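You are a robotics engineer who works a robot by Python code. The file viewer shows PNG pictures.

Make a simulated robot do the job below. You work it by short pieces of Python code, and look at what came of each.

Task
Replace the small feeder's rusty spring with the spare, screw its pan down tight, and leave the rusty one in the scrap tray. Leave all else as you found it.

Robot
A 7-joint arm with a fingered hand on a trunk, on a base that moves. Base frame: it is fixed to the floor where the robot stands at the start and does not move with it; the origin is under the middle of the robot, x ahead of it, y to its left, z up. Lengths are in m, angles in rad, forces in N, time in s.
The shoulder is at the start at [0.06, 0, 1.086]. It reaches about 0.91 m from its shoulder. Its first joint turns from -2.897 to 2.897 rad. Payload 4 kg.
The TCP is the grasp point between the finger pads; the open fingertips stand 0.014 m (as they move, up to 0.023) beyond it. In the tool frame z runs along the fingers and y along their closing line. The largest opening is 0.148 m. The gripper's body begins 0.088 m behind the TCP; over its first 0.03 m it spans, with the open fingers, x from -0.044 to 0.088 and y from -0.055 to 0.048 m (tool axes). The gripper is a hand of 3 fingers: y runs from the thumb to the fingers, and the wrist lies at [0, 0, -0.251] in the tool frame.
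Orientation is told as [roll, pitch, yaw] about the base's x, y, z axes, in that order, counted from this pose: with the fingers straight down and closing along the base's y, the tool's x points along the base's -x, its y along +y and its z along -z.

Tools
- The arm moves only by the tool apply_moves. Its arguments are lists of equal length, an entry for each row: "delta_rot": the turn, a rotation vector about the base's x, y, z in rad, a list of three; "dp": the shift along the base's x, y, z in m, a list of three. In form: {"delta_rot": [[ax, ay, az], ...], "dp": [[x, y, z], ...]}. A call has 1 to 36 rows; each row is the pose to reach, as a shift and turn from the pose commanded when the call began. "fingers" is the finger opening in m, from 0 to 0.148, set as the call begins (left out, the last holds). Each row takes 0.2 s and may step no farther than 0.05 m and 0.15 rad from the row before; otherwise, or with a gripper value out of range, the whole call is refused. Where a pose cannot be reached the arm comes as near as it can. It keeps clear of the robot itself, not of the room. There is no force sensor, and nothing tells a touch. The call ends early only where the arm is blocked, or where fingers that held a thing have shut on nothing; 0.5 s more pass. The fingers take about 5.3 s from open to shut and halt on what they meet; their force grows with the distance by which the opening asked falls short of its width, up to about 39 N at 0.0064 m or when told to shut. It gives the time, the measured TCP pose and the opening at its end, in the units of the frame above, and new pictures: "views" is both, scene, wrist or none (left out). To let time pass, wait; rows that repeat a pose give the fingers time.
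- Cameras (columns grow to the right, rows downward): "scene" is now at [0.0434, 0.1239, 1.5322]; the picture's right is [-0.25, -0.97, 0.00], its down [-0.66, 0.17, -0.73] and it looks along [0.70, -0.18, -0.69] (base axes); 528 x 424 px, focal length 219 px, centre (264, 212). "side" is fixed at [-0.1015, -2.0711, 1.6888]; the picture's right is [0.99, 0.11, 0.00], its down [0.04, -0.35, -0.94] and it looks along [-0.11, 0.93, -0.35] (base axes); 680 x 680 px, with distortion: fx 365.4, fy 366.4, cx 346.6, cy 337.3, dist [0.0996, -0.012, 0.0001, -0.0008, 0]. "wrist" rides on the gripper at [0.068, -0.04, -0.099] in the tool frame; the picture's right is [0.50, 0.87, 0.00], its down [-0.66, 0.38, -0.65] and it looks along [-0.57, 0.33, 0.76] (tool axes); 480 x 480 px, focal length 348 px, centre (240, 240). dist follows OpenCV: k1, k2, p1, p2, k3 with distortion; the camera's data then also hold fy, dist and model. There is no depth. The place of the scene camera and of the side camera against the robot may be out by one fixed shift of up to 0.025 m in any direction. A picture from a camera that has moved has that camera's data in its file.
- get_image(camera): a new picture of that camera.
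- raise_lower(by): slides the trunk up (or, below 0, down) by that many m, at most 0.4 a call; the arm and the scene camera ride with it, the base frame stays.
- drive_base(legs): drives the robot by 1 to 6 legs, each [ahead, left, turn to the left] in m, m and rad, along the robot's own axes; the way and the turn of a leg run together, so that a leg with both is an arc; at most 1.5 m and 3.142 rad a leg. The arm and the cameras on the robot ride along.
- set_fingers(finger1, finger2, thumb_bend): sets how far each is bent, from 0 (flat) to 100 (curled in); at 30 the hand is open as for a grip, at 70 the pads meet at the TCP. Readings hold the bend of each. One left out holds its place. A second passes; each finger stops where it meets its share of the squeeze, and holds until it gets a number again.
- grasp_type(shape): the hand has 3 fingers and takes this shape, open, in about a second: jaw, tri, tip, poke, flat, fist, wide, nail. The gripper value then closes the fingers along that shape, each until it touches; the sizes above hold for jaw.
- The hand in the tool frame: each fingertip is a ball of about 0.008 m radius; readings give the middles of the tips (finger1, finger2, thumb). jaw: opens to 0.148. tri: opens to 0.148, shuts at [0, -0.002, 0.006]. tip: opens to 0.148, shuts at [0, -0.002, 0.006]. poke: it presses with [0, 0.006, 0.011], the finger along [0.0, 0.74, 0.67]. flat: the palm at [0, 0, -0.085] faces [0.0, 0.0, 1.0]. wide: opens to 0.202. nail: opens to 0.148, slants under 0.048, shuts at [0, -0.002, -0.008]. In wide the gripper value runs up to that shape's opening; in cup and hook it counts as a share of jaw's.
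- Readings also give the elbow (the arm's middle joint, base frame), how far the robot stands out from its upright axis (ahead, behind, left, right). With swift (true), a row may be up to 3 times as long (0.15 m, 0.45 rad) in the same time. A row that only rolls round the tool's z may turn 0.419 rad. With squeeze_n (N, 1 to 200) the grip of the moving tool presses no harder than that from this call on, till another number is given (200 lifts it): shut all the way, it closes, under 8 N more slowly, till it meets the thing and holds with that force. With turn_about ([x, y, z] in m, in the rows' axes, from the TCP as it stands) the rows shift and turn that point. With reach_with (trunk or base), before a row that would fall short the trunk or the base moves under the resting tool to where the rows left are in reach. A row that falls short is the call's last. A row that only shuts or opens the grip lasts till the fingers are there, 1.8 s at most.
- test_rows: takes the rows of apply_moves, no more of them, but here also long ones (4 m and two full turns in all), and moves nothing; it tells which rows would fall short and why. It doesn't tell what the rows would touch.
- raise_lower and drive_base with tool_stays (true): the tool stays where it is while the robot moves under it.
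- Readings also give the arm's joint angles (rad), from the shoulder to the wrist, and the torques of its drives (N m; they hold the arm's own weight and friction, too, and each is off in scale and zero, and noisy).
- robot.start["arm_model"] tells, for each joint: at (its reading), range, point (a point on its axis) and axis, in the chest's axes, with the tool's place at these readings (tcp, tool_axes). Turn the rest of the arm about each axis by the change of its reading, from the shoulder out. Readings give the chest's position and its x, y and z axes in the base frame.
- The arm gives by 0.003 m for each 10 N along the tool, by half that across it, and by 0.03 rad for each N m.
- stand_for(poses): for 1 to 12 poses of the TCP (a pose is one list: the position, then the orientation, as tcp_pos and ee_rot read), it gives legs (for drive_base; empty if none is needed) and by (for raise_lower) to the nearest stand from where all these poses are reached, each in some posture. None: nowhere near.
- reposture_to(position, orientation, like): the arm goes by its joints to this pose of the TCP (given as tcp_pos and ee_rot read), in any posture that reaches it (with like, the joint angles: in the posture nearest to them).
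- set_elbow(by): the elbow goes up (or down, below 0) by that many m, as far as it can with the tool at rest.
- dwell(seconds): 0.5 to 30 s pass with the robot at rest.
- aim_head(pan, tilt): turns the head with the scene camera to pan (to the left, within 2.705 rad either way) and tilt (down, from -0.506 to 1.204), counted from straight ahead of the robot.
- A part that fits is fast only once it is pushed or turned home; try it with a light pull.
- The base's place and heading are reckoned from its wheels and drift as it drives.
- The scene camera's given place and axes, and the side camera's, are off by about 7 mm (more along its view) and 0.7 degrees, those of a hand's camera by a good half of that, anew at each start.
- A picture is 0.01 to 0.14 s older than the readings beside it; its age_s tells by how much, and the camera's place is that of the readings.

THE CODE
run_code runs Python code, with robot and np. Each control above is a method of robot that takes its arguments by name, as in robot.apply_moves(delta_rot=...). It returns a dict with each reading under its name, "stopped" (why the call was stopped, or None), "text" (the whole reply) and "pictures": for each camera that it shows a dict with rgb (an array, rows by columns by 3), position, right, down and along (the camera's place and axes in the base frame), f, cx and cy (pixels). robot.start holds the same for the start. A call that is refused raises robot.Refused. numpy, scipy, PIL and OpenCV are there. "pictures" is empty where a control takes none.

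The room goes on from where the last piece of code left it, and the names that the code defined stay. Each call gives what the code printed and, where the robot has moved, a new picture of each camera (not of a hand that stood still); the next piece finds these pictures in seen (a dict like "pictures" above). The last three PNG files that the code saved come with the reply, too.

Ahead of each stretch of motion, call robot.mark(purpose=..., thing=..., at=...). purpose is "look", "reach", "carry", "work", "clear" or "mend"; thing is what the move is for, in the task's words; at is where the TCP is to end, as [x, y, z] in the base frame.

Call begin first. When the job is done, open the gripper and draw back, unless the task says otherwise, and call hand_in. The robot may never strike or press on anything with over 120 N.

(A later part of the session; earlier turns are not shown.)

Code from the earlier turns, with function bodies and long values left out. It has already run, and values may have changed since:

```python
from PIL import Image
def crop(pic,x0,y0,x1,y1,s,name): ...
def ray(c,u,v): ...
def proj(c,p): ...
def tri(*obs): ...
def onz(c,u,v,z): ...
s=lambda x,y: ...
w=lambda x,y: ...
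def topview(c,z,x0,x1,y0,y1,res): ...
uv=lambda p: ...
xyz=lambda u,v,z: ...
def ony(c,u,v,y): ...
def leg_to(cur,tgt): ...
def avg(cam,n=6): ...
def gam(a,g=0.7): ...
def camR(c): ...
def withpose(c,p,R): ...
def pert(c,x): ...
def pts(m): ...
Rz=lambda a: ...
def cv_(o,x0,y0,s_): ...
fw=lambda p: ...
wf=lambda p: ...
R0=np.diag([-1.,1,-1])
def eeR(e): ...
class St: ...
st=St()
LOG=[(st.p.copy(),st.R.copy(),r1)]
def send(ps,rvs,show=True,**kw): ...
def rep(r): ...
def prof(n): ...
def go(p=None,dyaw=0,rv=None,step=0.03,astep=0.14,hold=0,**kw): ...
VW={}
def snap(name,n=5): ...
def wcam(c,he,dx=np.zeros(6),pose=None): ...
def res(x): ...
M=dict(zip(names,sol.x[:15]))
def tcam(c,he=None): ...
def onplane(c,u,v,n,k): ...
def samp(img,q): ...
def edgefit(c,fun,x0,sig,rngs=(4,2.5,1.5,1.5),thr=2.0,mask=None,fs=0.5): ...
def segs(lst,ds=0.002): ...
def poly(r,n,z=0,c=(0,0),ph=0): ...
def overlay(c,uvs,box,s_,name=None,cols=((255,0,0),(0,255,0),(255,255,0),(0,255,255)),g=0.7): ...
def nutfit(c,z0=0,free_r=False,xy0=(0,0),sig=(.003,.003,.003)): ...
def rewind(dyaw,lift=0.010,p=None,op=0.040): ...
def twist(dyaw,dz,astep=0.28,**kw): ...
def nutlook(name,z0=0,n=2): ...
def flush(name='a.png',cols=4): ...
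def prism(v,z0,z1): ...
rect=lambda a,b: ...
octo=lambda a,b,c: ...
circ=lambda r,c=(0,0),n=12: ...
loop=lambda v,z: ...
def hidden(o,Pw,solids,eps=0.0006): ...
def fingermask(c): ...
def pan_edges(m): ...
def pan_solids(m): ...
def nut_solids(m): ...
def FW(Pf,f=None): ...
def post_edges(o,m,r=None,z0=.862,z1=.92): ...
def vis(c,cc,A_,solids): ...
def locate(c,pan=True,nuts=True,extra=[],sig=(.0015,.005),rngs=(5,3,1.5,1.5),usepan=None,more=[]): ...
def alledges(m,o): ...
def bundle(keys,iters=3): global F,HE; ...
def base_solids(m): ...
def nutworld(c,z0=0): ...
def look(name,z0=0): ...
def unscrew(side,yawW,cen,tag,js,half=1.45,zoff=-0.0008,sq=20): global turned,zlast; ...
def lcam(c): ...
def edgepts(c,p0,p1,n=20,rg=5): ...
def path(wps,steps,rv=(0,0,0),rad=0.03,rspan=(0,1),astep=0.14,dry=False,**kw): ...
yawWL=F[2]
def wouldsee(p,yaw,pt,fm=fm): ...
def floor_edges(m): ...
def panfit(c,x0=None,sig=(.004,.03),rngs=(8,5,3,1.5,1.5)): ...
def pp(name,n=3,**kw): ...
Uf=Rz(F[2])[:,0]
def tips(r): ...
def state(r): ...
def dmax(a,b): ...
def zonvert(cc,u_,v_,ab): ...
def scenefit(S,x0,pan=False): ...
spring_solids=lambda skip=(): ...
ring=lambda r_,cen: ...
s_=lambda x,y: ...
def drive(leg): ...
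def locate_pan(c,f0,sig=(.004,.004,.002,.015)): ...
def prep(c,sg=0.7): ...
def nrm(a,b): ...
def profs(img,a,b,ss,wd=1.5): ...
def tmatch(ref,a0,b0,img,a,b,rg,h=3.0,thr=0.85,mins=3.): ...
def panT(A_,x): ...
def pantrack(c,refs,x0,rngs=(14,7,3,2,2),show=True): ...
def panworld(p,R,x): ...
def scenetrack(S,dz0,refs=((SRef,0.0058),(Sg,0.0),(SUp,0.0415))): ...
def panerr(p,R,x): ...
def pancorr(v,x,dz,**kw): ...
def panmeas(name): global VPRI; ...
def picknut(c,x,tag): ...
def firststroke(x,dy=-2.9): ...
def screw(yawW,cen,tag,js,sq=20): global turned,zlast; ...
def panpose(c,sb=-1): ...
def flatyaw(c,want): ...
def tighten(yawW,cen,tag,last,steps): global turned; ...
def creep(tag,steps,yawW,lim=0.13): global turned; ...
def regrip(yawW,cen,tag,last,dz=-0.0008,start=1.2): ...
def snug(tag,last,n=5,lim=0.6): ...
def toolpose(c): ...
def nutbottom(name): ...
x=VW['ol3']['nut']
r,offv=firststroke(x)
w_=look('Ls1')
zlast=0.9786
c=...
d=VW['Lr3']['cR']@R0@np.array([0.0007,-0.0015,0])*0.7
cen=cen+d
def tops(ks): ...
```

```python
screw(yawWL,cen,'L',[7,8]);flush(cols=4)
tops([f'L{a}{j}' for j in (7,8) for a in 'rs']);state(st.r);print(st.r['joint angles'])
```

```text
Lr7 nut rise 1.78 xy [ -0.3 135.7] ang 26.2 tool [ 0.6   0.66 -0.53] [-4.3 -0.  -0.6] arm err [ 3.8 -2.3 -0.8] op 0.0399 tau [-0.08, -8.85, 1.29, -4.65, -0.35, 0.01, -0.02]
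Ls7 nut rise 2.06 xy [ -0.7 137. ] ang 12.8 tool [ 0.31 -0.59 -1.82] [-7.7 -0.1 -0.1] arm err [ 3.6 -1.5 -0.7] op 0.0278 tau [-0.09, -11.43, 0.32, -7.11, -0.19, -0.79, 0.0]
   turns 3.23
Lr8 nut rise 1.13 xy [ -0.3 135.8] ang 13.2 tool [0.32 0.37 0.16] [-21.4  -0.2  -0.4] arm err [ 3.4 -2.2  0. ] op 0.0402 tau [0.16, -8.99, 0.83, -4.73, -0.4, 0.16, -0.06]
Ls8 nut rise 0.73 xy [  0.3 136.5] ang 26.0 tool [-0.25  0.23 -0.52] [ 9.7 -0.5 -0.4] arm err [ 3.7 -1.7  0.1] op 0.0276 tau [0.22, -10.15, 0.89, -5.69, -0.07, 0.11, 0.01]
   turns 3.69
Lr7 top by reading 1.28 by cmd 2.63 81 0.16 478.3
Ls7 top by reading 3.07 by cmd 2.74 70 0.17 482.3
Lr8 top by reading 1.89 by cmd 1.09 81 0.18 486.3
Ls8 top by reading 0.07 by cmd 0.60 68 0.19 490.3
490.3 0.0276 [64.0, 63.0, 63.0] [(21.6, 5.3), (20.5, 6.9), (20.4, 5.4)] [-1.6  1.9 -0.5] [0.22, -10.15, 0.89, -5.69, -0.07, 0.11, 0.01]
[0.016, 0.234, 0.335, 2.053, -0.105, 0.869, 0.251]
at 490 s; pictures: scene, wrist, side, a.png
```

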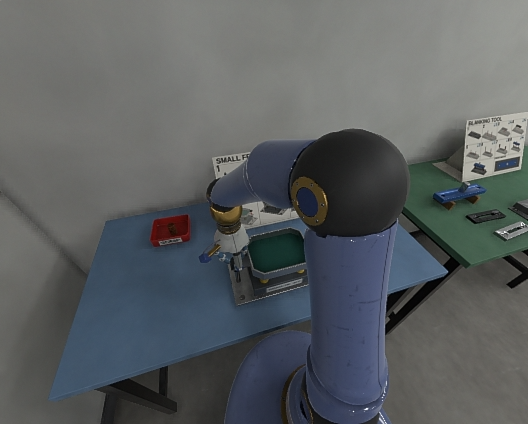

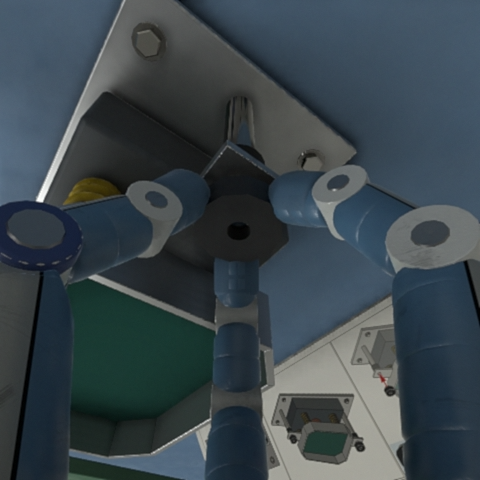

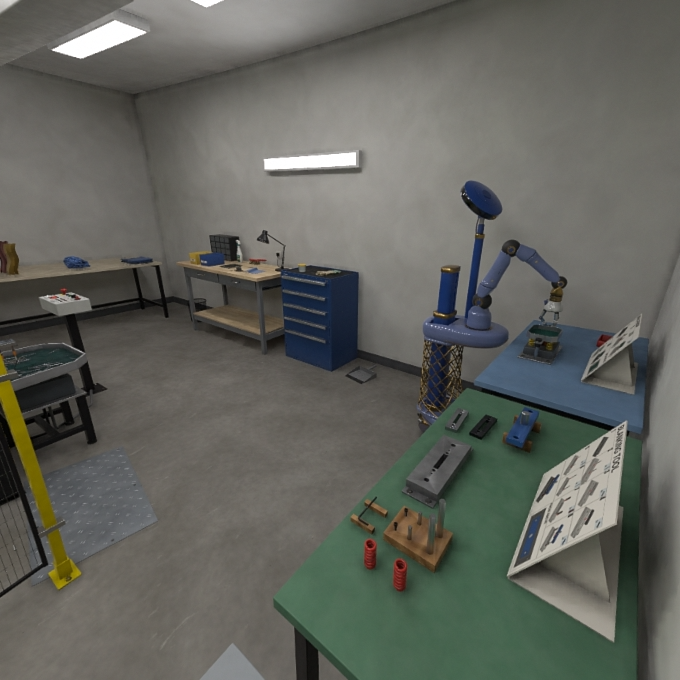

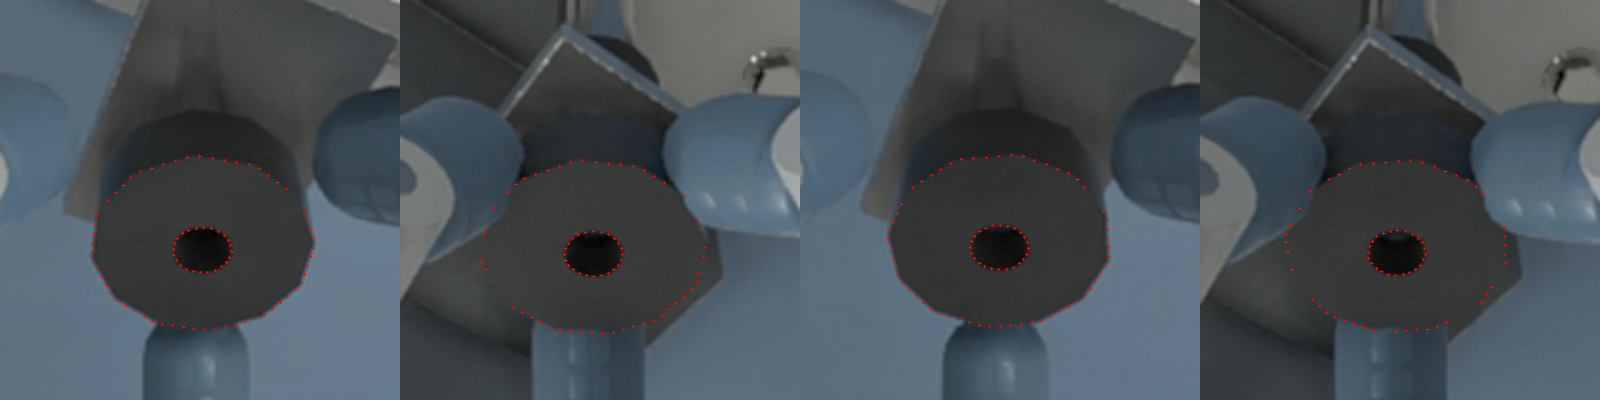

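```python
print(flatyaw(VW['Ls8'],yawWL+1.2)-yawWL)
regrip(yawWL,cen,'L9','Ls8',dz=0.0);state(st.r)
hit=creep('L9c',[2.0,0.35,0.35],yawWL);print(hit);flush(cols=4);state(st.r)
```

```text
1.2559751281454086
L9r nut rise 0.66 xy [ -0.4 135.7] ang 24.8 tool [ 0.37  0.83 -1.8 ] [15.8 -0.1 -0.2] arm err [ 3.7 -2.7 -1.1] op 0.0405 tau [-0.34, -8.62, 1.27, -5.03, -0.03, 0.08, 0.01]
495.8 0.0281 [63.0, 64.0, 63.0] [(20.5, 5.1), (20.0, 4.5), (19.7, 4.8)] [ 0.2 -0.1 -2. ] [0.22, -10.92, 2.41, -6.57, -0.06, -0.19, -0.06]
L9c0 nut rise 0.26 xy [ -0.6 136. ] ang 1.5 tool [ 0.41  0.29 -2.31] [-15.1  -0.2  -0.4] arm err [ 2.6 -2.5 -1.2] op 0.0278 tau [-0.25, -12.1, 1.43, -7.1, 0.07, -0.39, 0.02]
   turns 4.01 yaw err 0.004 left 0.71 None
L9c1 nut rise 0.53 xy [ -0.5 136.4] ang 10.7 tool [ 0.23  0.27 -2.01] [15.4  0.  -0.2] arm err [ 2.8 -1.8 -0.6] op 0.028 tau [-0.2, -11.83, 1.2, -6.95, 0.05, -0.34, -0.02]
   turns 4.07 yaw err 0.003 left 0.36 None
L9c2 nut rise 0.86 xy [ -0.6 136.9] ang 23.4 tool [ 0.66  0.13 -2.45] [12.6 -0.4 -0.1] arm err [ 2.8 -1.6 -0.6] op 0.0279 tau [0.03, -11.98, 0.62, -7.53, 0.01, -0.63, 0.04]
   turns 4.12 yaw err 0.004 left 0.01 None
False
500.9 0.0279 [64.0, 64.0, 62.0] [(20.5, 5.1), (19.9, 5.2), (20.7, 5.1)] [-0.9  1.7 -1.3] [0.03, -11.98, 0.62, -7.53, 0.01, -0.63, 0.04]
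at 501 s; pictures: scene, wrist, side, a.png
```

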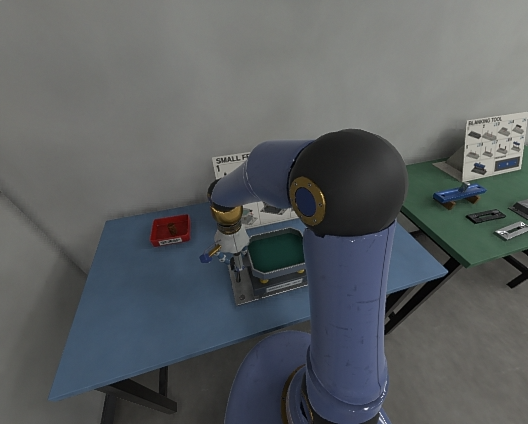

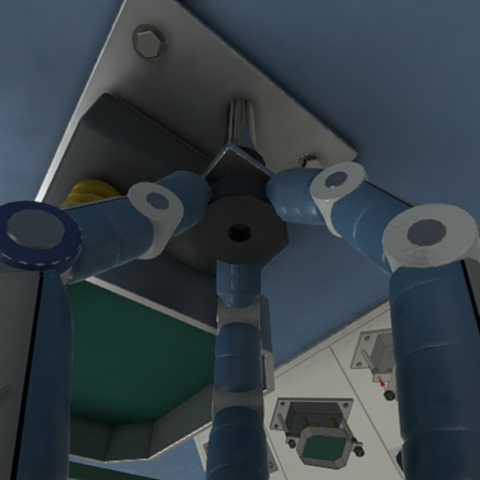

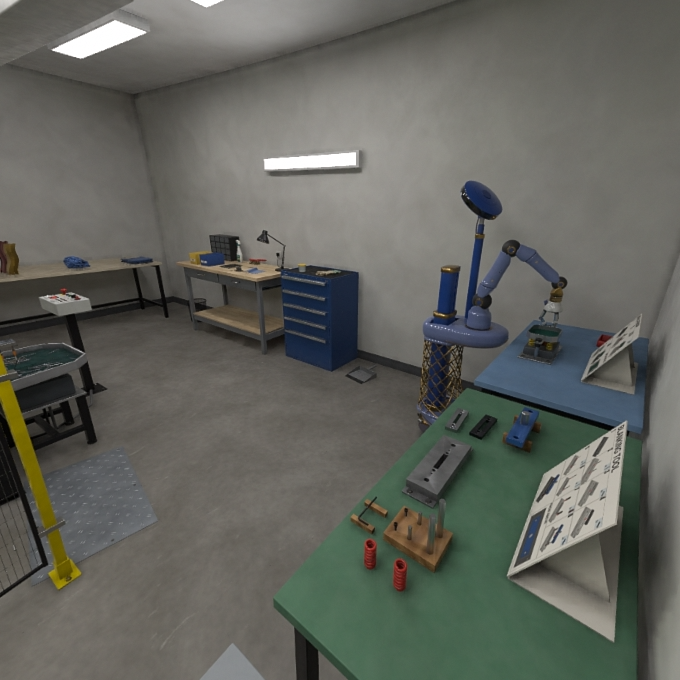

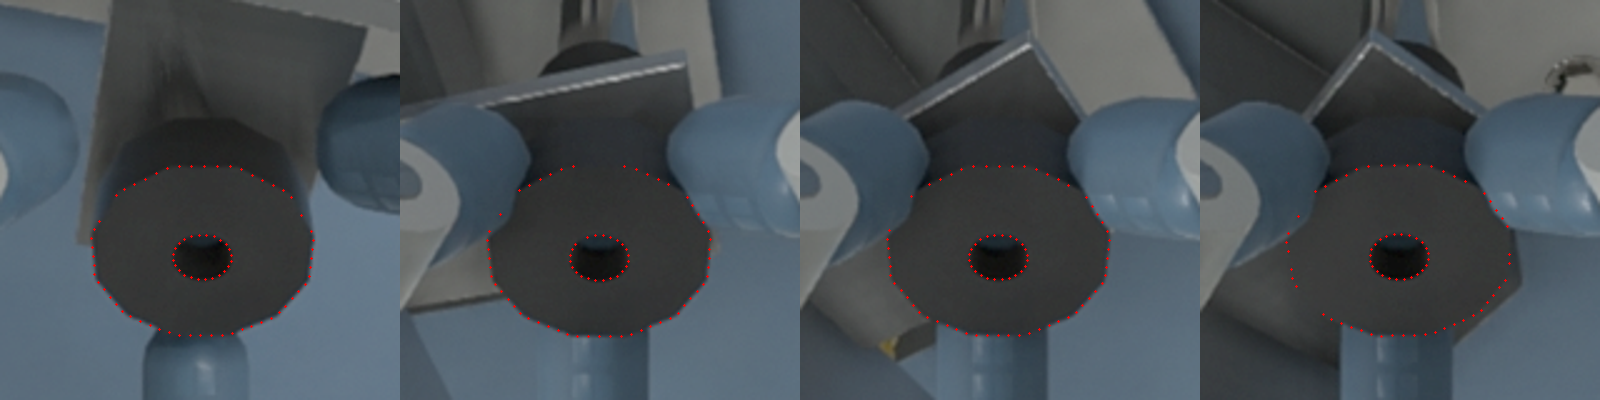

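```python
VW['L9c2']['nang']=21.3
regrip(yawWL,cen,'L10','L9c2',dz=-0.0005);state(st.r)
hit=creep('L10c',[0.35,0.3,0.3,0.3,0.3],yawWL);print(hit);flush(cols=3);state(st.r)
```

```text
L10r nut rise 0.17 xy [ -0.3 135.8] ang 22.9 tool [-0.19  0.32 -1.76] [-16.9  -0.3  -0.7] arm err [ 3.  -2.6 -1.1] op 0.0408 tau [-0.23, -9.42, 1.2, -4.68, 0.01, 0.01, 0.02]
506.2 0.029 [64.0, 64.0, 63.0] [(19.2, 4.2), (21.7, 4.9), (19.0, 5.0)] [-0.7  1.9 -1.8] [-0.11, -9.44, 1.66, -5.73, 0.04, 0.17, -0.03]
L10c0 nut rise 0.30 xy [ -0.3 135.7] ang 10.3 tool [ 0.8   0.53 -2.36] [ 5.8 -0.4 -0.3] arm err [ 3.8 -2.7 -1.5] op 0.0292 tau [0.62, -10.58, 0.64, -6.08, -0.23, 0.41, 0.14]
   turns 4.18 yaw err 0.002 left 2.27 None
True
507.0 0.0292 [64.0, 64.0, 63.0] [(19.9, 5.7), (20.3, 3.9), (19.0, 5.0)] [ 0.2  0.7 -1.2] [0.62, -10.58, 0.64, -6.08, -0.23, 0.41, 0.14]
at 507 s; pictures: scene, wrist, side, a.png
```

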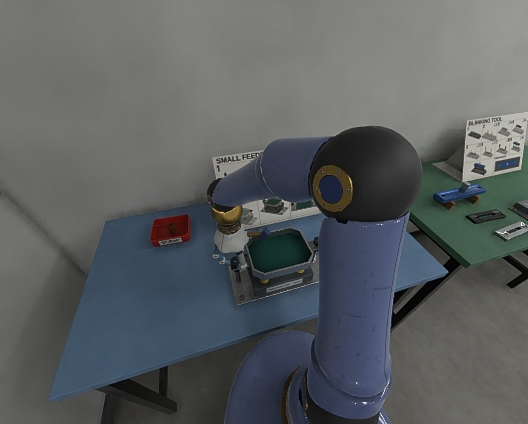

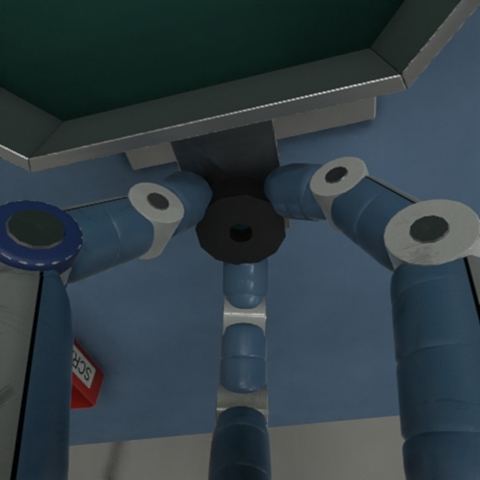

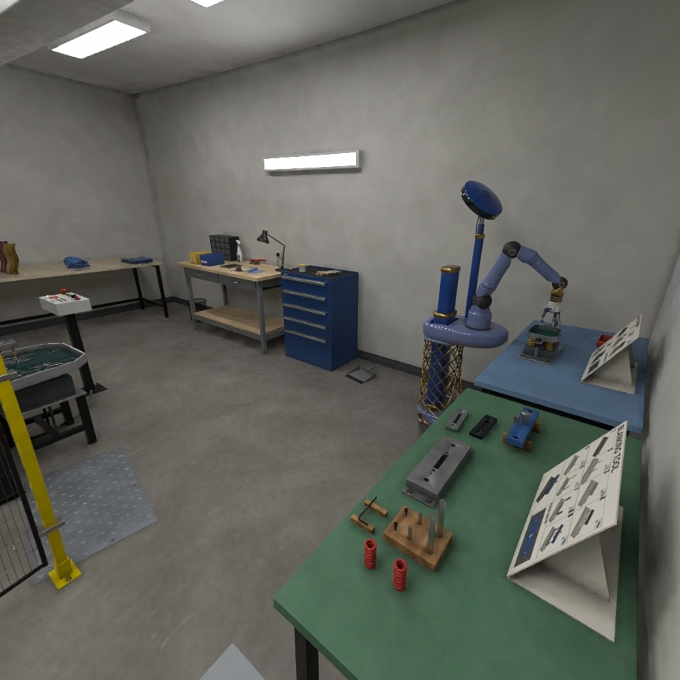

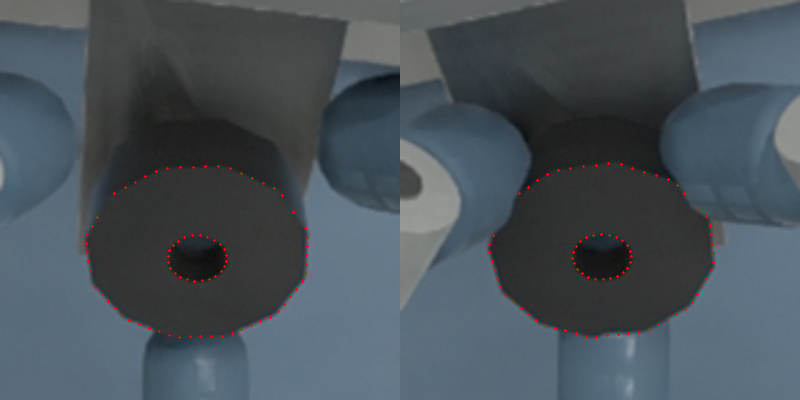

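```python
snug('L10t','L10c0',5,lim=0.55);flush(cols=3);state(st.r);print(st.yaw-yawWL)
```

```text
L10t0 nut rise 0.25 xy [ -0.5 135.7] ang 1.1 tool [ 0.74  0.57 -2.31] [ 5.6 -0.3 -0.4] arm err [ 3.5 -2.7 -1.5] op 0.0291 tau [0.79, -10.77, 0.04, -6.13, -0.26, 0.51, 0.25]
   hand 9.3 nut 9.1 torque 0.25 None
L10t1 nut rise -0.06 xy [ -0.3 135.8] ang 22.7 tool [ 0.73  0.7  -2.2 ] [ 4.  -0.5 -0.5] arm err [ 3.7 -3.  -1.7] op 0.0291 tau [1.08, -10.68, 0.3, -6.37, -0.33, 0.34, 0.34]
   hand 10.0 nut 8.4 torque 0.34 None
L10t2 nut rise 0.37 xy [ -0.4 135.6] ang 14.6 tool [ 0.77  0.8  -2.18] [ 2.8 -0.5 -0.5] arm err [ 3.4 -3.3 -1.2] op 0.0286 tau [1.05, -11.72, -0.23, -6.43, -0.12, 0.42, 0.45]
   hand 9.3 nut 8.1 torque 0.45 None
L10t3 nut rise 2.79 xy [ -1.5 135.4] ang 8.9 tool [-0.77  0.86 -1.91] [-1.5 -0.3 -0.5] arm err [ 0.6 -2.5  1.5] op 0.0282 tau [1.13, -11.34, 0.37, -7.24, -0.29, -0.58, 0.33]
   hand 9.6 nut 5.3 torque 0.33 None
L10t4 nut rise 1.95 xy [ -0.4 135.8] ang 9.3 tool [-1.95  0.57 -1.88] [-11.3  -0.1  -0.6] arm err [ 0.9 -1.6  0.7] op 0.028 tau [1.36, -11.98, -0.28, -8.13, -0.4, -1.06, 0.47]
   hand 9.6 nut -0.2 torque 0.47 None
510.0 0.028 [65.0, 63.0, 63.0] [(18.8, 4.1), (22.3, 4.9), (19.0, 5.0)] [-2.6  1.5 -0.8] [1.36, -11.98, -0.28, -8.13, -0.4, -1.06, 0.47]
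-0.025216272125157313
at 510 s; pictures: scene, wrist, side, a.png
```

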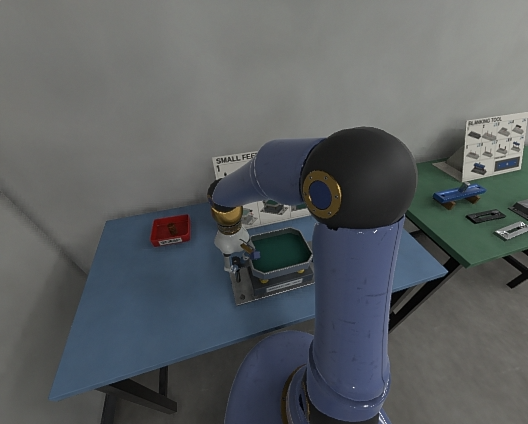

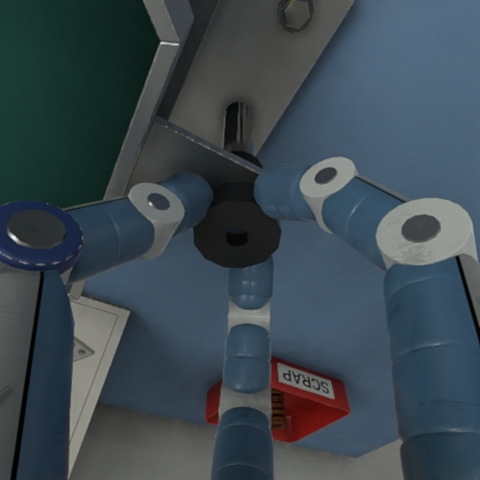

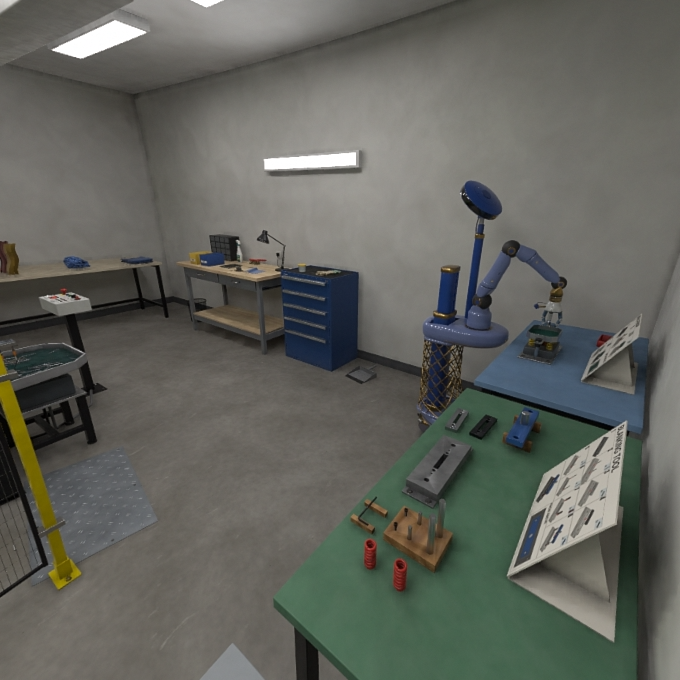

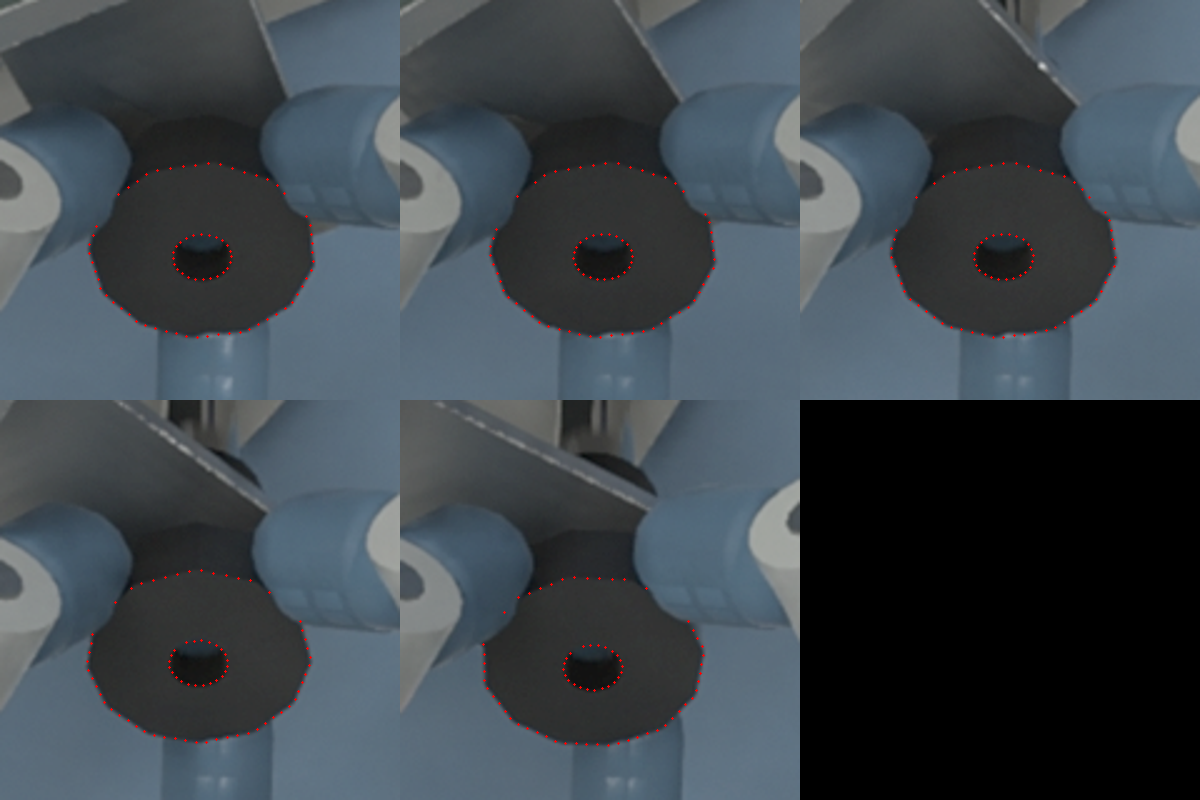

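```python
for k,c in VW.items():
    if 'nang' in c and (c['r']['t']<60 or c['r']['t']>385 or 95<c['r']['t']<135): print(k,c['r']['t'],'rise %.2f'%((c['nw'][2]-M['nz'])*1000),'ang %.1f'%c['nang'],np.round(c['nut'][:3]*1000,1),'%.1f'%np.degrees(c['nut'][3]),'b %.3f'%wf(c['nw'])[1],c['r']['opening'],c['r']['joint torques'][4:])
print([(l[2]['t'],l[2]['joint torques'][6]) for l in LOG if abs(l[2]['joint torques'][6])>0.1])
print(st.r['fingertips'])
```

```text
w5 13.6 rise 0.00 ang 28.9 [ 0.6 -0.3 -0.7] 15.7 b -0.137 0.0437 [0.05, -0.04, -0.02]
g1 14.7 rise -0.19 ang 27.7 [ 0.5 -0.3 -0.6] -13.2 b -0.136 0.0297 [0.09, -0.03, -0.03]
g2 17.2 rise 2.18 ang 13.0 [ 0.6 -0.3 -1.4] -13.9 b -0.137 0.0303 [-0.36, -0.22, -0.01]
g3 19.7 rise 1.31 ang 27.1 [ 0.5 -0.2 -1.4] 16.5 b -0.136 0.0303 [0.17, -0.04, -0.07]
o2 23.6 rise 0.58 ang 27.6 [-0.5 -0.5 -1.3] 14.4 b -0.137 0.0395 [-0.04, -0.07, -0.01]
c2 25.5 rise 0.50 ang 27.2 [-0.6 -0.1 -1.4] 15.0 b -0.137 0.0281 [-0.32, -0.38, -0.04]
t2 28.1 rise 1.20 ang 4.6 [ 0.1 -0.1 -1.5] 15.3 b -0.136 0.0278 [-0.68, 0.31, -0.05]
o3 32.0 rise 1.14 ang 5.3 [-0.9  0.   0.5] 6.3 b -0.137 0.039 [-0.09, -0.02, -0.03]
c3 33.0 rise 1.01 ang 4.2 [-0.6  0.2  0.1] 7.7 b -0.136 0.0267 [-0.13, -0.12, 0.0]
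t3 35.6 rise 1.75 ang 9.9 [-0.6  0.   0.3] -20.2 b -0.136 0.0267 [-0.7, -0.22, -0.02]
o4 39.8 rise 1.72 ang 9.3 [-0.5  0.1 -1.2] -3.3 b -0.137 0.0399 [0.1, 0.04, 0.0]
t4 43.6 rise 2.30 ang 28.7 [ 0.2 -0.  -1.4] -6.4 b -0.136 0.0289 [-0.03, -0.14, 0.0]
o5 47.4 rise 2.39 ang 0.4 [ 0.4 -0.  -0.3] 5.4 b -0.137 0.0388 [0.25, 0.13, 0.04]
t5 52.1 rise 2.94 ang 12.9 [ 0.6 -0.1 -0.8] 9.4 b -0.136 0.0268 [0.37, -0.05, 0.0]
o6 56.3 rise 2.86 ang 12.8 [ 0.  -0.3 -0.7] -6.9 b -0.137 0.0403 [0.12, 0.16, -0.04]
Lc1 95.1 rise 0.76 ang 28.2 [ 1.   0.  -1.8] 10.8 b 0.137 0.0289 [0.14, 0.06, -0.01]
Lt1 97.7 rise 0.37 ang 6.8 [-0.1  0.  -0.7] -17.5 b 0.137 0.029 [0.28, 0.4, -0.05]
Lo2 102.3 rise 1.15 ang 7.3 [ 0.   0.3 -1.8] -1.2 b 0.137 0.0395 [-0.28, 0.17, 0.02]
Lt2 106.9 rise 2.27 ang 28.9 [ 0.4  0.8 -1.6] -6.6 b 0.136 0.029 [0.02, 1.19, -0.07]
Lo3 111.3 rise 1.11 ang 28.9 [-0.4  1.  -1.5] 7.3 b 0.137 0.0404 [-0.06, 0.08, 0.01]
Lt3 115.8 rise 0.63 ang 12.1 [-0.4  0.4 -1. ] -20.2 b 0.137 0.0274 [0.23, 0.24, -0.03]
Lo4 120.1 rise 1.67 ang 12.4 [ 0.6  0.7 -2.3] -6.5 b 0.137 0.0405 [-0.25, 0.32, 0.06]
Lt4 124.2 rise 1.85 ang 29.6 [ 0.3  0.  -1.9] -7.5 b 0.137 0.0273 [-0.06, 0.86, -0.04]
Lo5 127.9 rise 2.76 ang 0.1 [ 0.4  0.4 -2.3] 5.8 b 0.138 0.0392 [-0.19, 0.07, 0.01]
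Lt5 133.3 rise 3.00 ang 13.2 [-0.   0.3 -1.5] -21.2 b 0.136 0.0283 [0.03, 0.7, -0.05]
Rs8 388.6 rise 0.09 ang 27.0 [ 0.2  0.  -1.6] -21.5 b -0.137 0.0274 [0.16, -0.9, 0.03]
Rfr 392.6 rise 1.29 ang 27.4 [-0.1  0.8 -0.4] -15.7 b -0.137 0.0414 [0.05, -0.02, -0.01]
Rf0 396.0 rise 2.82 ang 20.1 [ 0.1  0.6 -0.8] 13.3 b -0.136 0.0252 [-0.54, -0.34, 0.01]
Rf1 397.5 rise -0.13 ang 9.3 [ 0.   0.9 -0.5] -16.6 b -0.137 0.0253 [-0.77, 0.34, 0.01]
Rf2 399.0 rise -0.60 ang 29.8 [-0.4  0.9 -0.5] -16.8 b -0.137 0.0257 [-0.38, -0.16, 0.03]
Rgr 402.6 rise 1.43 ang 29.6 [ 0.9 -1.1 -0.9] -14.9 b -0.135 0.0396 [0.04, 0.15, -0.02]
Rg0 404.9 rise 0.57 ang 8.4 [ 1.4 -0.9 -1.8] 8.1 b -0.133 0.0275 [0.45, -0.08, 0.23]
Rh0 405.6 rise 0.60 ang 0.8 [ 1.5 -0.8 -1.8] 5.8 b -0.133 0.0275 [0.77, -0.22, 0.29]
Rh1 406.3 rise 0.24 ang 22.2 [ 1.3 -0.6 -1.7] 5.0 b -0.133 0.0275 [0.92, 0.04, 0.36]
Rh2 406.9 rise 0.12 ang 13.8 [ 1.4 -0.6 -1.9] 3.7 b -0.135 0.0278 [1.0, -0.13, 0.47]
Rh3 407.4 rise 2.24 ang 6.3 [ 1.6 -0.5 -2.1] 1.7 b -0.134 0.028 [1.06, -0.48, 0.63]
Ri0 408.1 rise 3.60 ang 3.5 [-1.2 -0.2 -1.6] -5.3 b -0.136 0.0282 [0.36, 1.48, 0.5]
Ri1 408.8 rise 4.30 ang 3.5 [ 2.2 -0.  -0.5] -15.2 b -0.134 0.0239 [-3.21, -1.17, -0.12]
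Rdone 411.3 rise -0.15 ang 3.1 [ 1.6 -0.7 26.1] -15.5 b -0.137 0.0808 [-0.03, 0.11, -0.01]
Ls1 432.8 rise 6.03 ang 20.1 [ 0.5  0.3 -2.5] -14.6 b 0.137 0.0276 [0.28, 0.77, 0.06]
Lr2 436.8 rise 4.79 ang 20.3 [ 1.  -1.5 -1. ] 1.6 b 0.136 0.0396 [-0.06, 0.06, 0.01]
Ls2 440.9 rise 4.72 ang 3.4 [ 1.3 -1.3 -2. ] 1.9 b 0.137 0.0287 [1.01, 0.5, 0.06]
Lr3 444.9 rise 4.36 ang 3.2 [ 0.4 -1.5  0.4] 18.7 b 0.136 0.0408 [-0.13, 0.09, -0.01]
Ls3 448.9 rise 4.44 ang 17.6 [ 0.5 -0.6 -1.3] -12.5 b 0.137 0.0277 [0.45, 0.41, 0.04]
Lr4 452.7 rise 3.75 ang 18.8 [ 0.5 -0.1  1. ] 2.9 b 0.136 0.0404 [-0.14, -0.03, 0.01]
Ls4 456.6 rise 3.95 ang 29.2 [ 0.2 -0.4 -0.8] 6.1 b 0.137 0.0286 [0.4, -0.26, -0.03]
Lr5 460.8 rise 3.06 ang 29.5 [ 0.3 -0.5  0.1] 22.2 b 0.136 0.0389 [-0.29, 0.05, -0.02]
Ls5 465.8 rise 3.34 ang 14.1 [-0.1 -0.9 -1. ] -8.6 b 0.137 0.0276 [-0.17, 0.01, 0.01]
Lr6 470.3 rise 2.55 ang 14.8 [0.4 0.4 0.6] 7.0 b 0.136 0.0402 [-0.27, 0.19, 0.0]
Ls6 474.3 rise 2.90 ang 27.0 [ 0.5 -0.1 -1.3] 8.3 b 0.137 0.0282 [0.0, -0.37, -0.01]
Lr7 478.3 rise 1.78 ang 26.2 [ 0.6  0.7 -0.5] -4.3 b 0.136 0.0399 [-0.35, 0.01, -0.02]
Ls7 482.3 rise 2.06 ang 12.8 [ 0.3 -0.6 -1.8] -7.7 b 0.137 0.0278 [-0.19, -0.79, 0.0]
Lr8 486.3 rise 1.13 ang 13.2 [0.3 0.4 0.2] -21.4 b 0.136 0.0402 [-0.4, 0.16, -0.06]
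Ls8 490.3 rise 0.73 ang 26.0 [-0.2  0.2 -0.5] 9.7 b 0.136 0.0276 [-0.07, 0.11, 0.01]
L9r 494.0 rise 0.66 ang 24.8 [ 0.4  0.8 -1.8] 15.8 b 0.136 0.0405 [-0.03, 0.08, 0.01]
L9c0 498.5 rise 0.26 ang 1.5 [ 0.4  0.3 -2.3] -15.1 b 0.136 0.0278 [0.07, -0.39, 0.02]
L9c1 500.0 rise 0.53 ang 10.7 [ 0.2  0.3 -2. ] 15.4 b 0.136 0.028 [0.05, -0.34, -0.02]
L9c2 500.9 rise 0.86 ang 21.3 [ 0.7  0.1 -2.4] 12.6 b 0.137 0.0279 [0.01, -0.63, 0.04]
L10r 505.0 rise 0.17 ang 22.9 [-0.2  0.3 -1.8] -16.9 b 0.136 0.0408 [0.01, 0.01, 0.02]
L10c0 507.0 rise 0.30 ang 10.3 [ 0.8  0.5 -2.4] 5.8 b 0.136 0.0292 [-0.23, 0.41, 0.14]
L10t0 507.5 rise 0.25 ang 1.1 [ 0.7  0.6 -2.3] 5.6 b 0.136 0.0291 [-0.26, 0.51, 0.25]
L10t1 508.1 rise -0.06 ang 22.7 [ 0.7  0.7 -2.2] 4.0 b 0.136 0.0291 [-0.33, 0.34, 0.34]
L10t2 508.7 rise 0.37 ang 14.6 [ 0.8  0.8 -2.2] 2.8 b 0.136 0.0286 [-0.12, 0.42, 0.45]
L10t3 509.3 rise 2.79 ang 8.9 [-0.8  0.9 -1.9] -1.5 b 0.135 0.0282 [-0.29, -0.58, 0.33]
L10t4 510.0 rise 1.95 ang 9.3 [-1.9  0.6 -1.9] -11.3 b 0.136 0.028 [-0.4, -1.06, 0.47]
[(187.8, 0.18), (197.0, -0.16), (404.9, 0.23), (405.6, 0.29), (406.3, 0.36), (406.9, 0.47), (407.4, 0.63), (408.1, 0.5), (408.8, -0.12), (507.0, 0.14), (507.5, 0.25), (508.1, 0.34), (508.7, 0.45), (509.3, 0.33), (510.0, 0.47)]
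[[0.0181, 0.0051, 0.0041], [-0.0161, 0.0154, 0.0049], [0.0002, -0.019, 0.005]]
at 510 s; pictures: none, as the robot has not moved
```

```python
robot.mark(purpose='work',thing='second thumb nut: screw the pan down tight',at=[float(cen[0]),float(cen[1]),float(M['nz'])])
r=go(fingers=0.036,show=False);state(r)
y=flatyaw(VW['L10t4'],yawWL+1.3);print(y-yawWL)
dy=y-st.yaw;Rn=Rz(dy)@st.R
pe=np.array([cen[0],cen[1],M['nz']-0.0003])-Rn@R0@np.array([0.0007,-0.0010,0])
p0=st.p.copy();top=np.array([cen[0],cen[1],0.984])
n=int(np.ceil((dy-0.42)/0.40));an=[0.0,.14]+list(.14+(dy-.42)*np.arange(1,n+1)/n)+[dy-.14,dy]
r=send([(p0+top)/2]+[top]*(n+1)+[(top+pe)/2,pe],[[0,0,a] for a in an],fingers=0.040,show=False);state(r)
look('L11r');flush(cols=1);print(r['fingertips'])
```

```text
511.4 0.0378 [63.0, 61.0, 60.0] [(23.3, 4.0), (26.0, 4.8), (22.1, 3.4)] [-0.5  0.6  1. ] [0.05, -9.26, 0.44, -5.32, -0.27, 0.01, 0.05]
1.4891514128376582
513.2 0.0397 [60.0, 59.0, 59.0] [(26.1, 6.5), (27.9, 6.2), (28.8, 6.2)] [0.  2.5 1.6] [0.13, -9.12, 0.5, -4.32, -0.37, 0.12, 0.0]
L11r nut rise 0.17 xy [ -0.3 135.7] ang 9.4 tool [ 1.7  -1.25  0.42] [-15.4  -0.2  -0.3] arm err [ 3.3 -1.4  0.9] op 0.0397 tau [0.13, -9.12, 0.5, -4.32, -0.37, 0.12, 0.0]
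[[0.0221, 0.0138, 0.0065], [-0.0238, 0.0146, 0.0062], [-0.0001, -0.0288, 0.0062]]
at 513 s; pictures: scene, wrist, side, a.png
```

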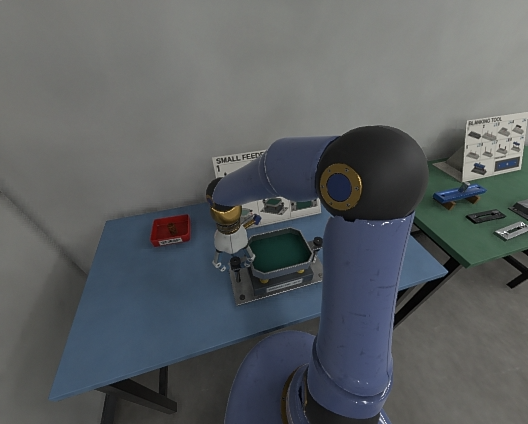

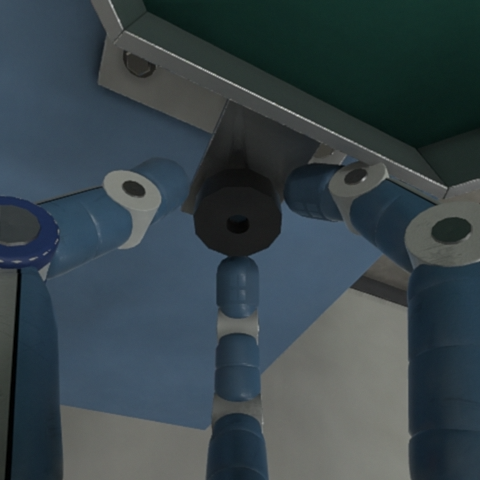

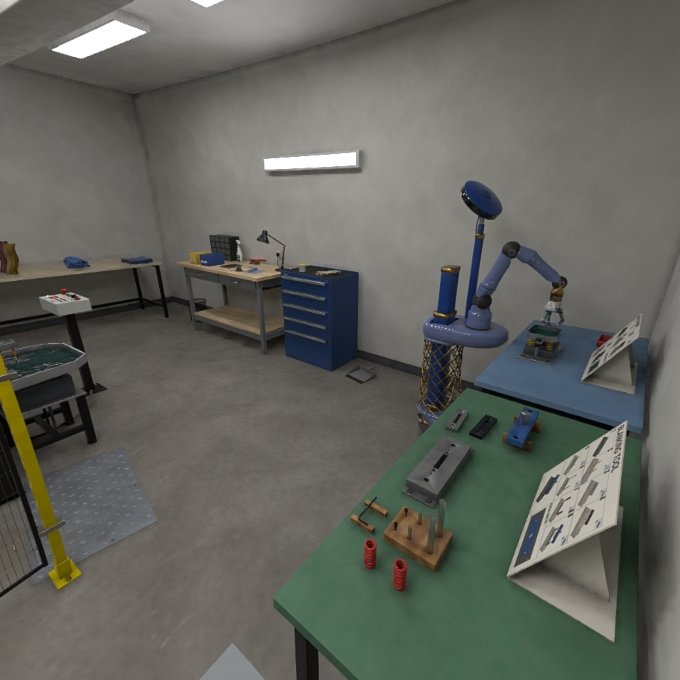

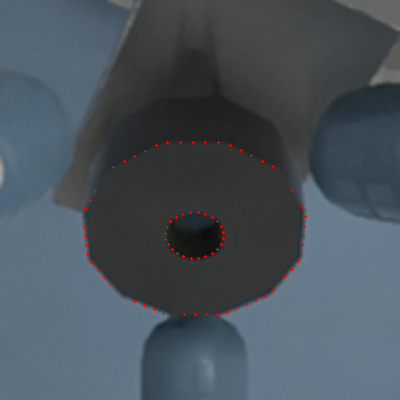

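```python
r=go(st.p+st.R@R0@np.array([0.0005,-0.0002,0.0012]),fingers=0.02,squeeze_n=37,show=False);state(r);assert 0.023<r['opening']<0.035
prev=VW['L11r'];tot=0
for k,a in enumerate([0.30,0.12,0.10,0.08]):
    r=twist(-a,0,astep=0.16,show=False);look(f'L11t{k}');c=VW[f'L11t{k}']
    adv=(prev['nang']-c['nang']+10)%30-10;tot+=adv;prev=c
    print('   nut %.1f total %.1f torque %.2f'%(adv,tot,r['joint torques'][6]),r['fingertips'],r['stopped'])
    if r['joint torques'][6]>0.6 or tot>11 or r['stopped'] or c['nut'][0]<-0.0003: break
flush(cols=4)
```

```text
513.9 0.0284 [62.0, 62.0, 62.0] [(22.0, 6.2), (22.2, 5.7), (23.4, 6.1)] [-0.7  0.9  1.4] [0.24, -8.92, 1.64, -4.2, 0.09, 0.28, -0.05]
L11t0 nut rise 0.08 xy [ -0.3 135.7] ang 9.1 tool [ 2.24 -0.04 -2.08] [-1.6 -0.2 -0.2] arm err [ 5.2 -1.5 -0.5] op 0.0278 tau [1.19, -10.08, 0.01, -3.6, -0.28, 1.5, 0.32]
   nut 0.4 total 0.4 torque 0.32 [[0.0204, 0.0061, 0.0051], [-0.0116, 0.0145, 0.004], [0.0002, -0.0199, 0.0051]] None
L11t1 nut rise 0.30 xy [ -0.3 135.6] ang 9.5 tool [-0.04 -0.04 -2.5 ] [-9.2 -0.   0.1] arm err [ 3.4 -3.1 -0.7] op 0.0275 tau [-0.08, -10.33, 1.06, -6.05, 0.16, -0.07, 0.27]
   nut -0.4 total -0.0 torque 0.27 [[0.019, 0.0046, 0.0041], [-0.0127, 0.0155, 0.0056], [0.0002, -0.0199, 0.0051]] None
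L11t2 nut rise 0.13 xy [ -0.3 135.8] ang 9.1 tool [-0.56  0.14 -2.27] [-14.1  -0.4  -0.2] arm err [ 3.  -3.3 -0.6] op 0.0279 tau [-1.34, -9.62, 2.07, -6.8, 0.82, -0.66, 0.53]
   nut 0.3 total 0.3 torque 0.53 [[0.0186, 0.004, 0.0044], [-0.0131, 0.0165, 0.0048], [-0.0001, -0.0192, 0.0045]] None
at 516 s; pictures: scene, wrist, side, a.png
```

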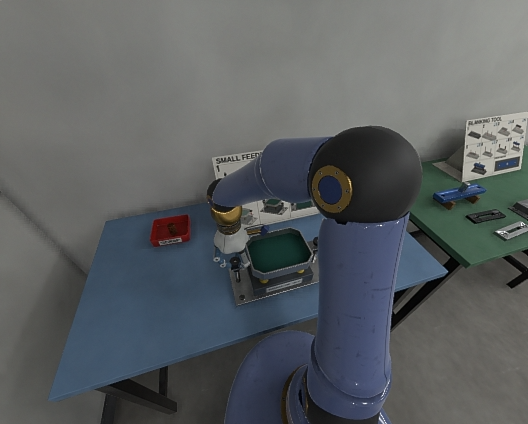

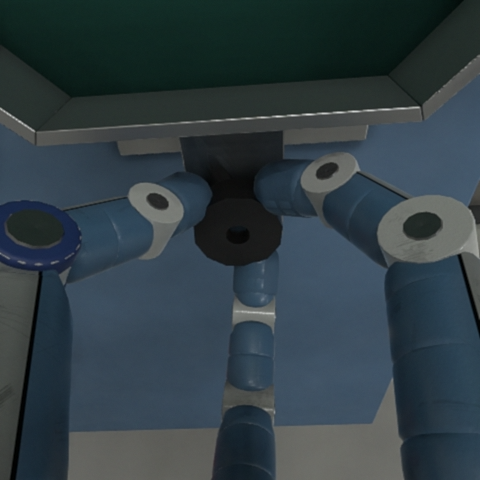

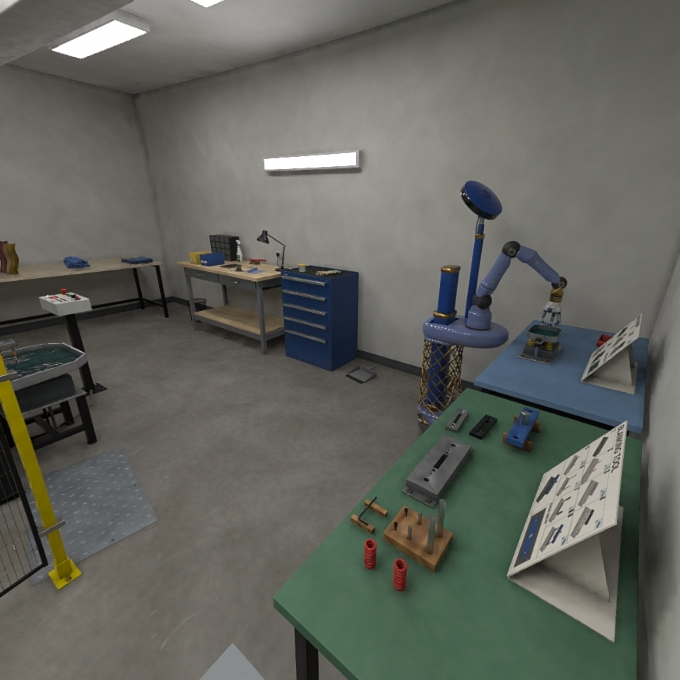

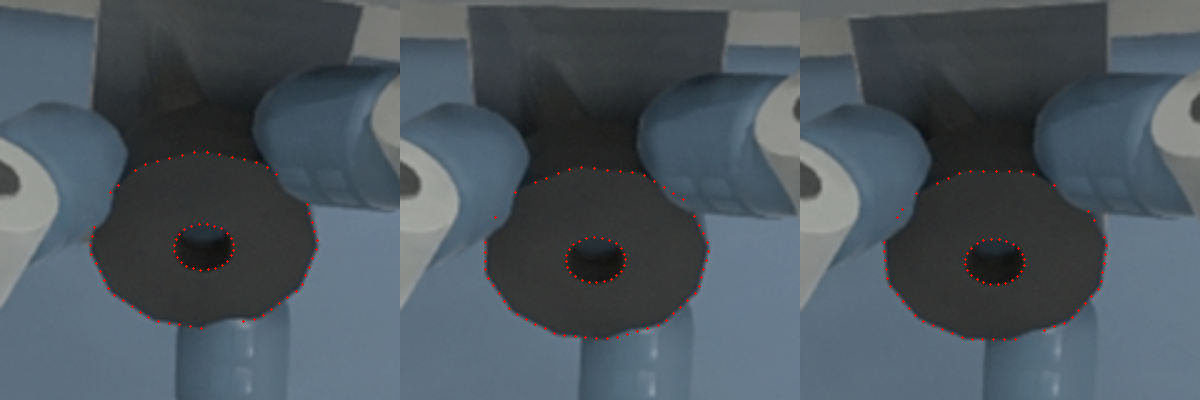

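```python
for k,a in enumerate([0.10,0.10,0.08],3):
    tp=prev['r']['joint torques'][6]
    r=twist(-a,0,astep=0.16,show=False);look(f'L11t{k}');c=VW[f'L11t{k}']
    adv=(prev['nang']-c['nang']+10)%30-10;tot+=adv;prev=c
    print('   nut %.1f total %.1f torque %.2f'%(adv,tot,r['joint torques'][6]),r['fingertips'],r['stopped'])
    if r['joint torques'][6]>0.63 or tot>11 or r['stopped'] or (adv<1.5 and r['joint torques'][6]<tp+0.02): break
flush(cols=4);print(st.yaw-yawWL)
```

```text
L11t3 nut rise 0.45 xy [ -0.3 135.6] ang 7.0 tool [-0.52  0.77 -2.57] [-17.6  -0.1  -0.2] arm err [ 3.1 -3.9 -0.6] op 0.028 tau [-1.86, -9.58, 2.75, -5.67, 1.19, -0.12, 0.64]
   nut 2.1 total 2.4 torque 0.64 [[0.0197, 0.0035, 0.004], [-0.0111, 0.0181, 0.0039], [-0.0001, -0.0192, 0.0045]] None
0.8691514128376582
at 517 s; pictures: scene, wrist, side, a.png
```

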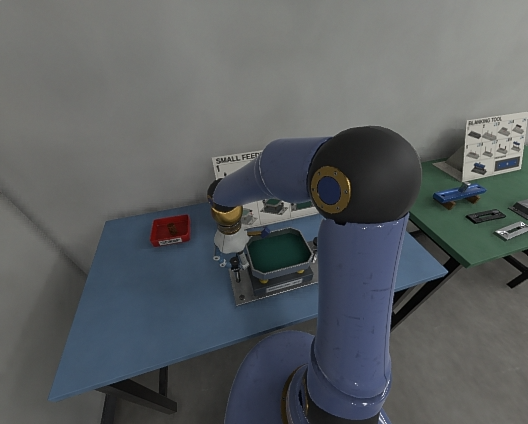

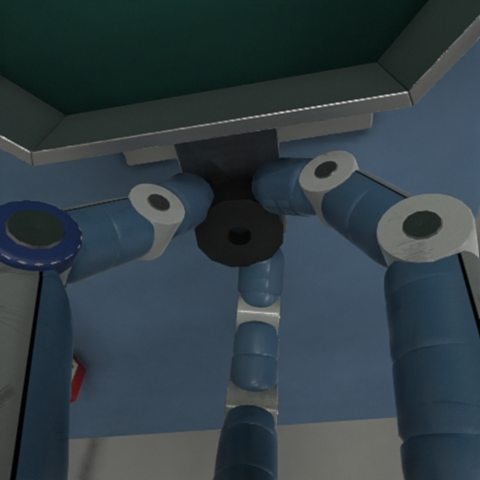

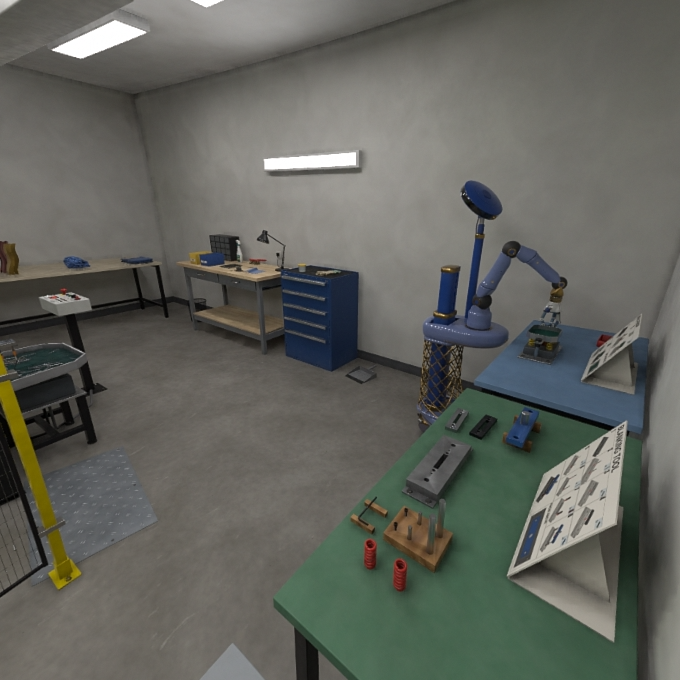

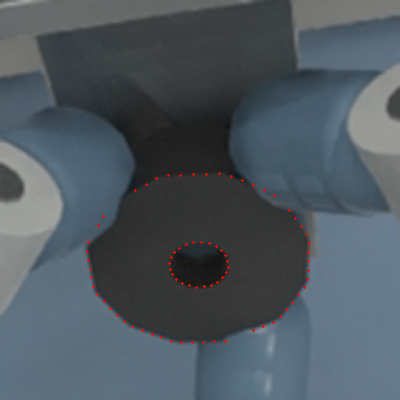

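```python
end=np.array([st.p[0],st.p[1],1.14])-0.05*np.array([Uf[0],Uf[1],0])
robot.mark(purpose='clear',thing='small feeder',at=[float(v) for v in end])
r=go(fingers=0.040,show=False);state(r)
r=go(st.p+[0,0,0.026],step=0.01,show=False);look('Ldone',0.026)
r=path([[st.p[0],st.p[1],1.07],end],[.015,.025,.015],rad=0.04,fingers=0.08,show=False);state(r)
flush(cols=1)
c=avg('scene',8);Image.fromarray(gam(c['rgb'],0.75)).crop((135,190,345,320)).resize((1260,780),Image.BICUBIC).save('b.png')
c=snap('final',5);Image.fromarray(gam(c['rgb'],0.7)).resize((960,960),Image.BICUBIC).save('c.png')
```

```text
518.5 0.0409 [59.0, 59.0, 59.0] [(28.0, 6.7), (27.8, 6.5), (27.5, 5.6)] [1.1 0.6 0.5] [-0.11, -9.06, 1.15, -4.89, -0.06, 0.04, 0.0]
Ldone nut rise 0.42 xy [ -0.5 135.7] ang 9.0 tool [ 0.19  0.28 25.71] [-20.5   0.2  -0.2] arm err [ 3.5 -3.2  1.6] op 0.0409 tau [-0.25, -8.64, 1.01, -5.16, -0.04, 0.03, -0.02]
522.3 0.0793 [49.0, 49.0, 49.0] [(47.0, 6.2), (47.3, 5.8), (47.7, 5.9)] [-1.7 -1.2  1.1] [-0.37, -4.3, -0.08, -6.18, -0.12, 0.12, 0.01]
at 522 s; pictures: scene, wrist, side, a.png, b.png, c.png
```

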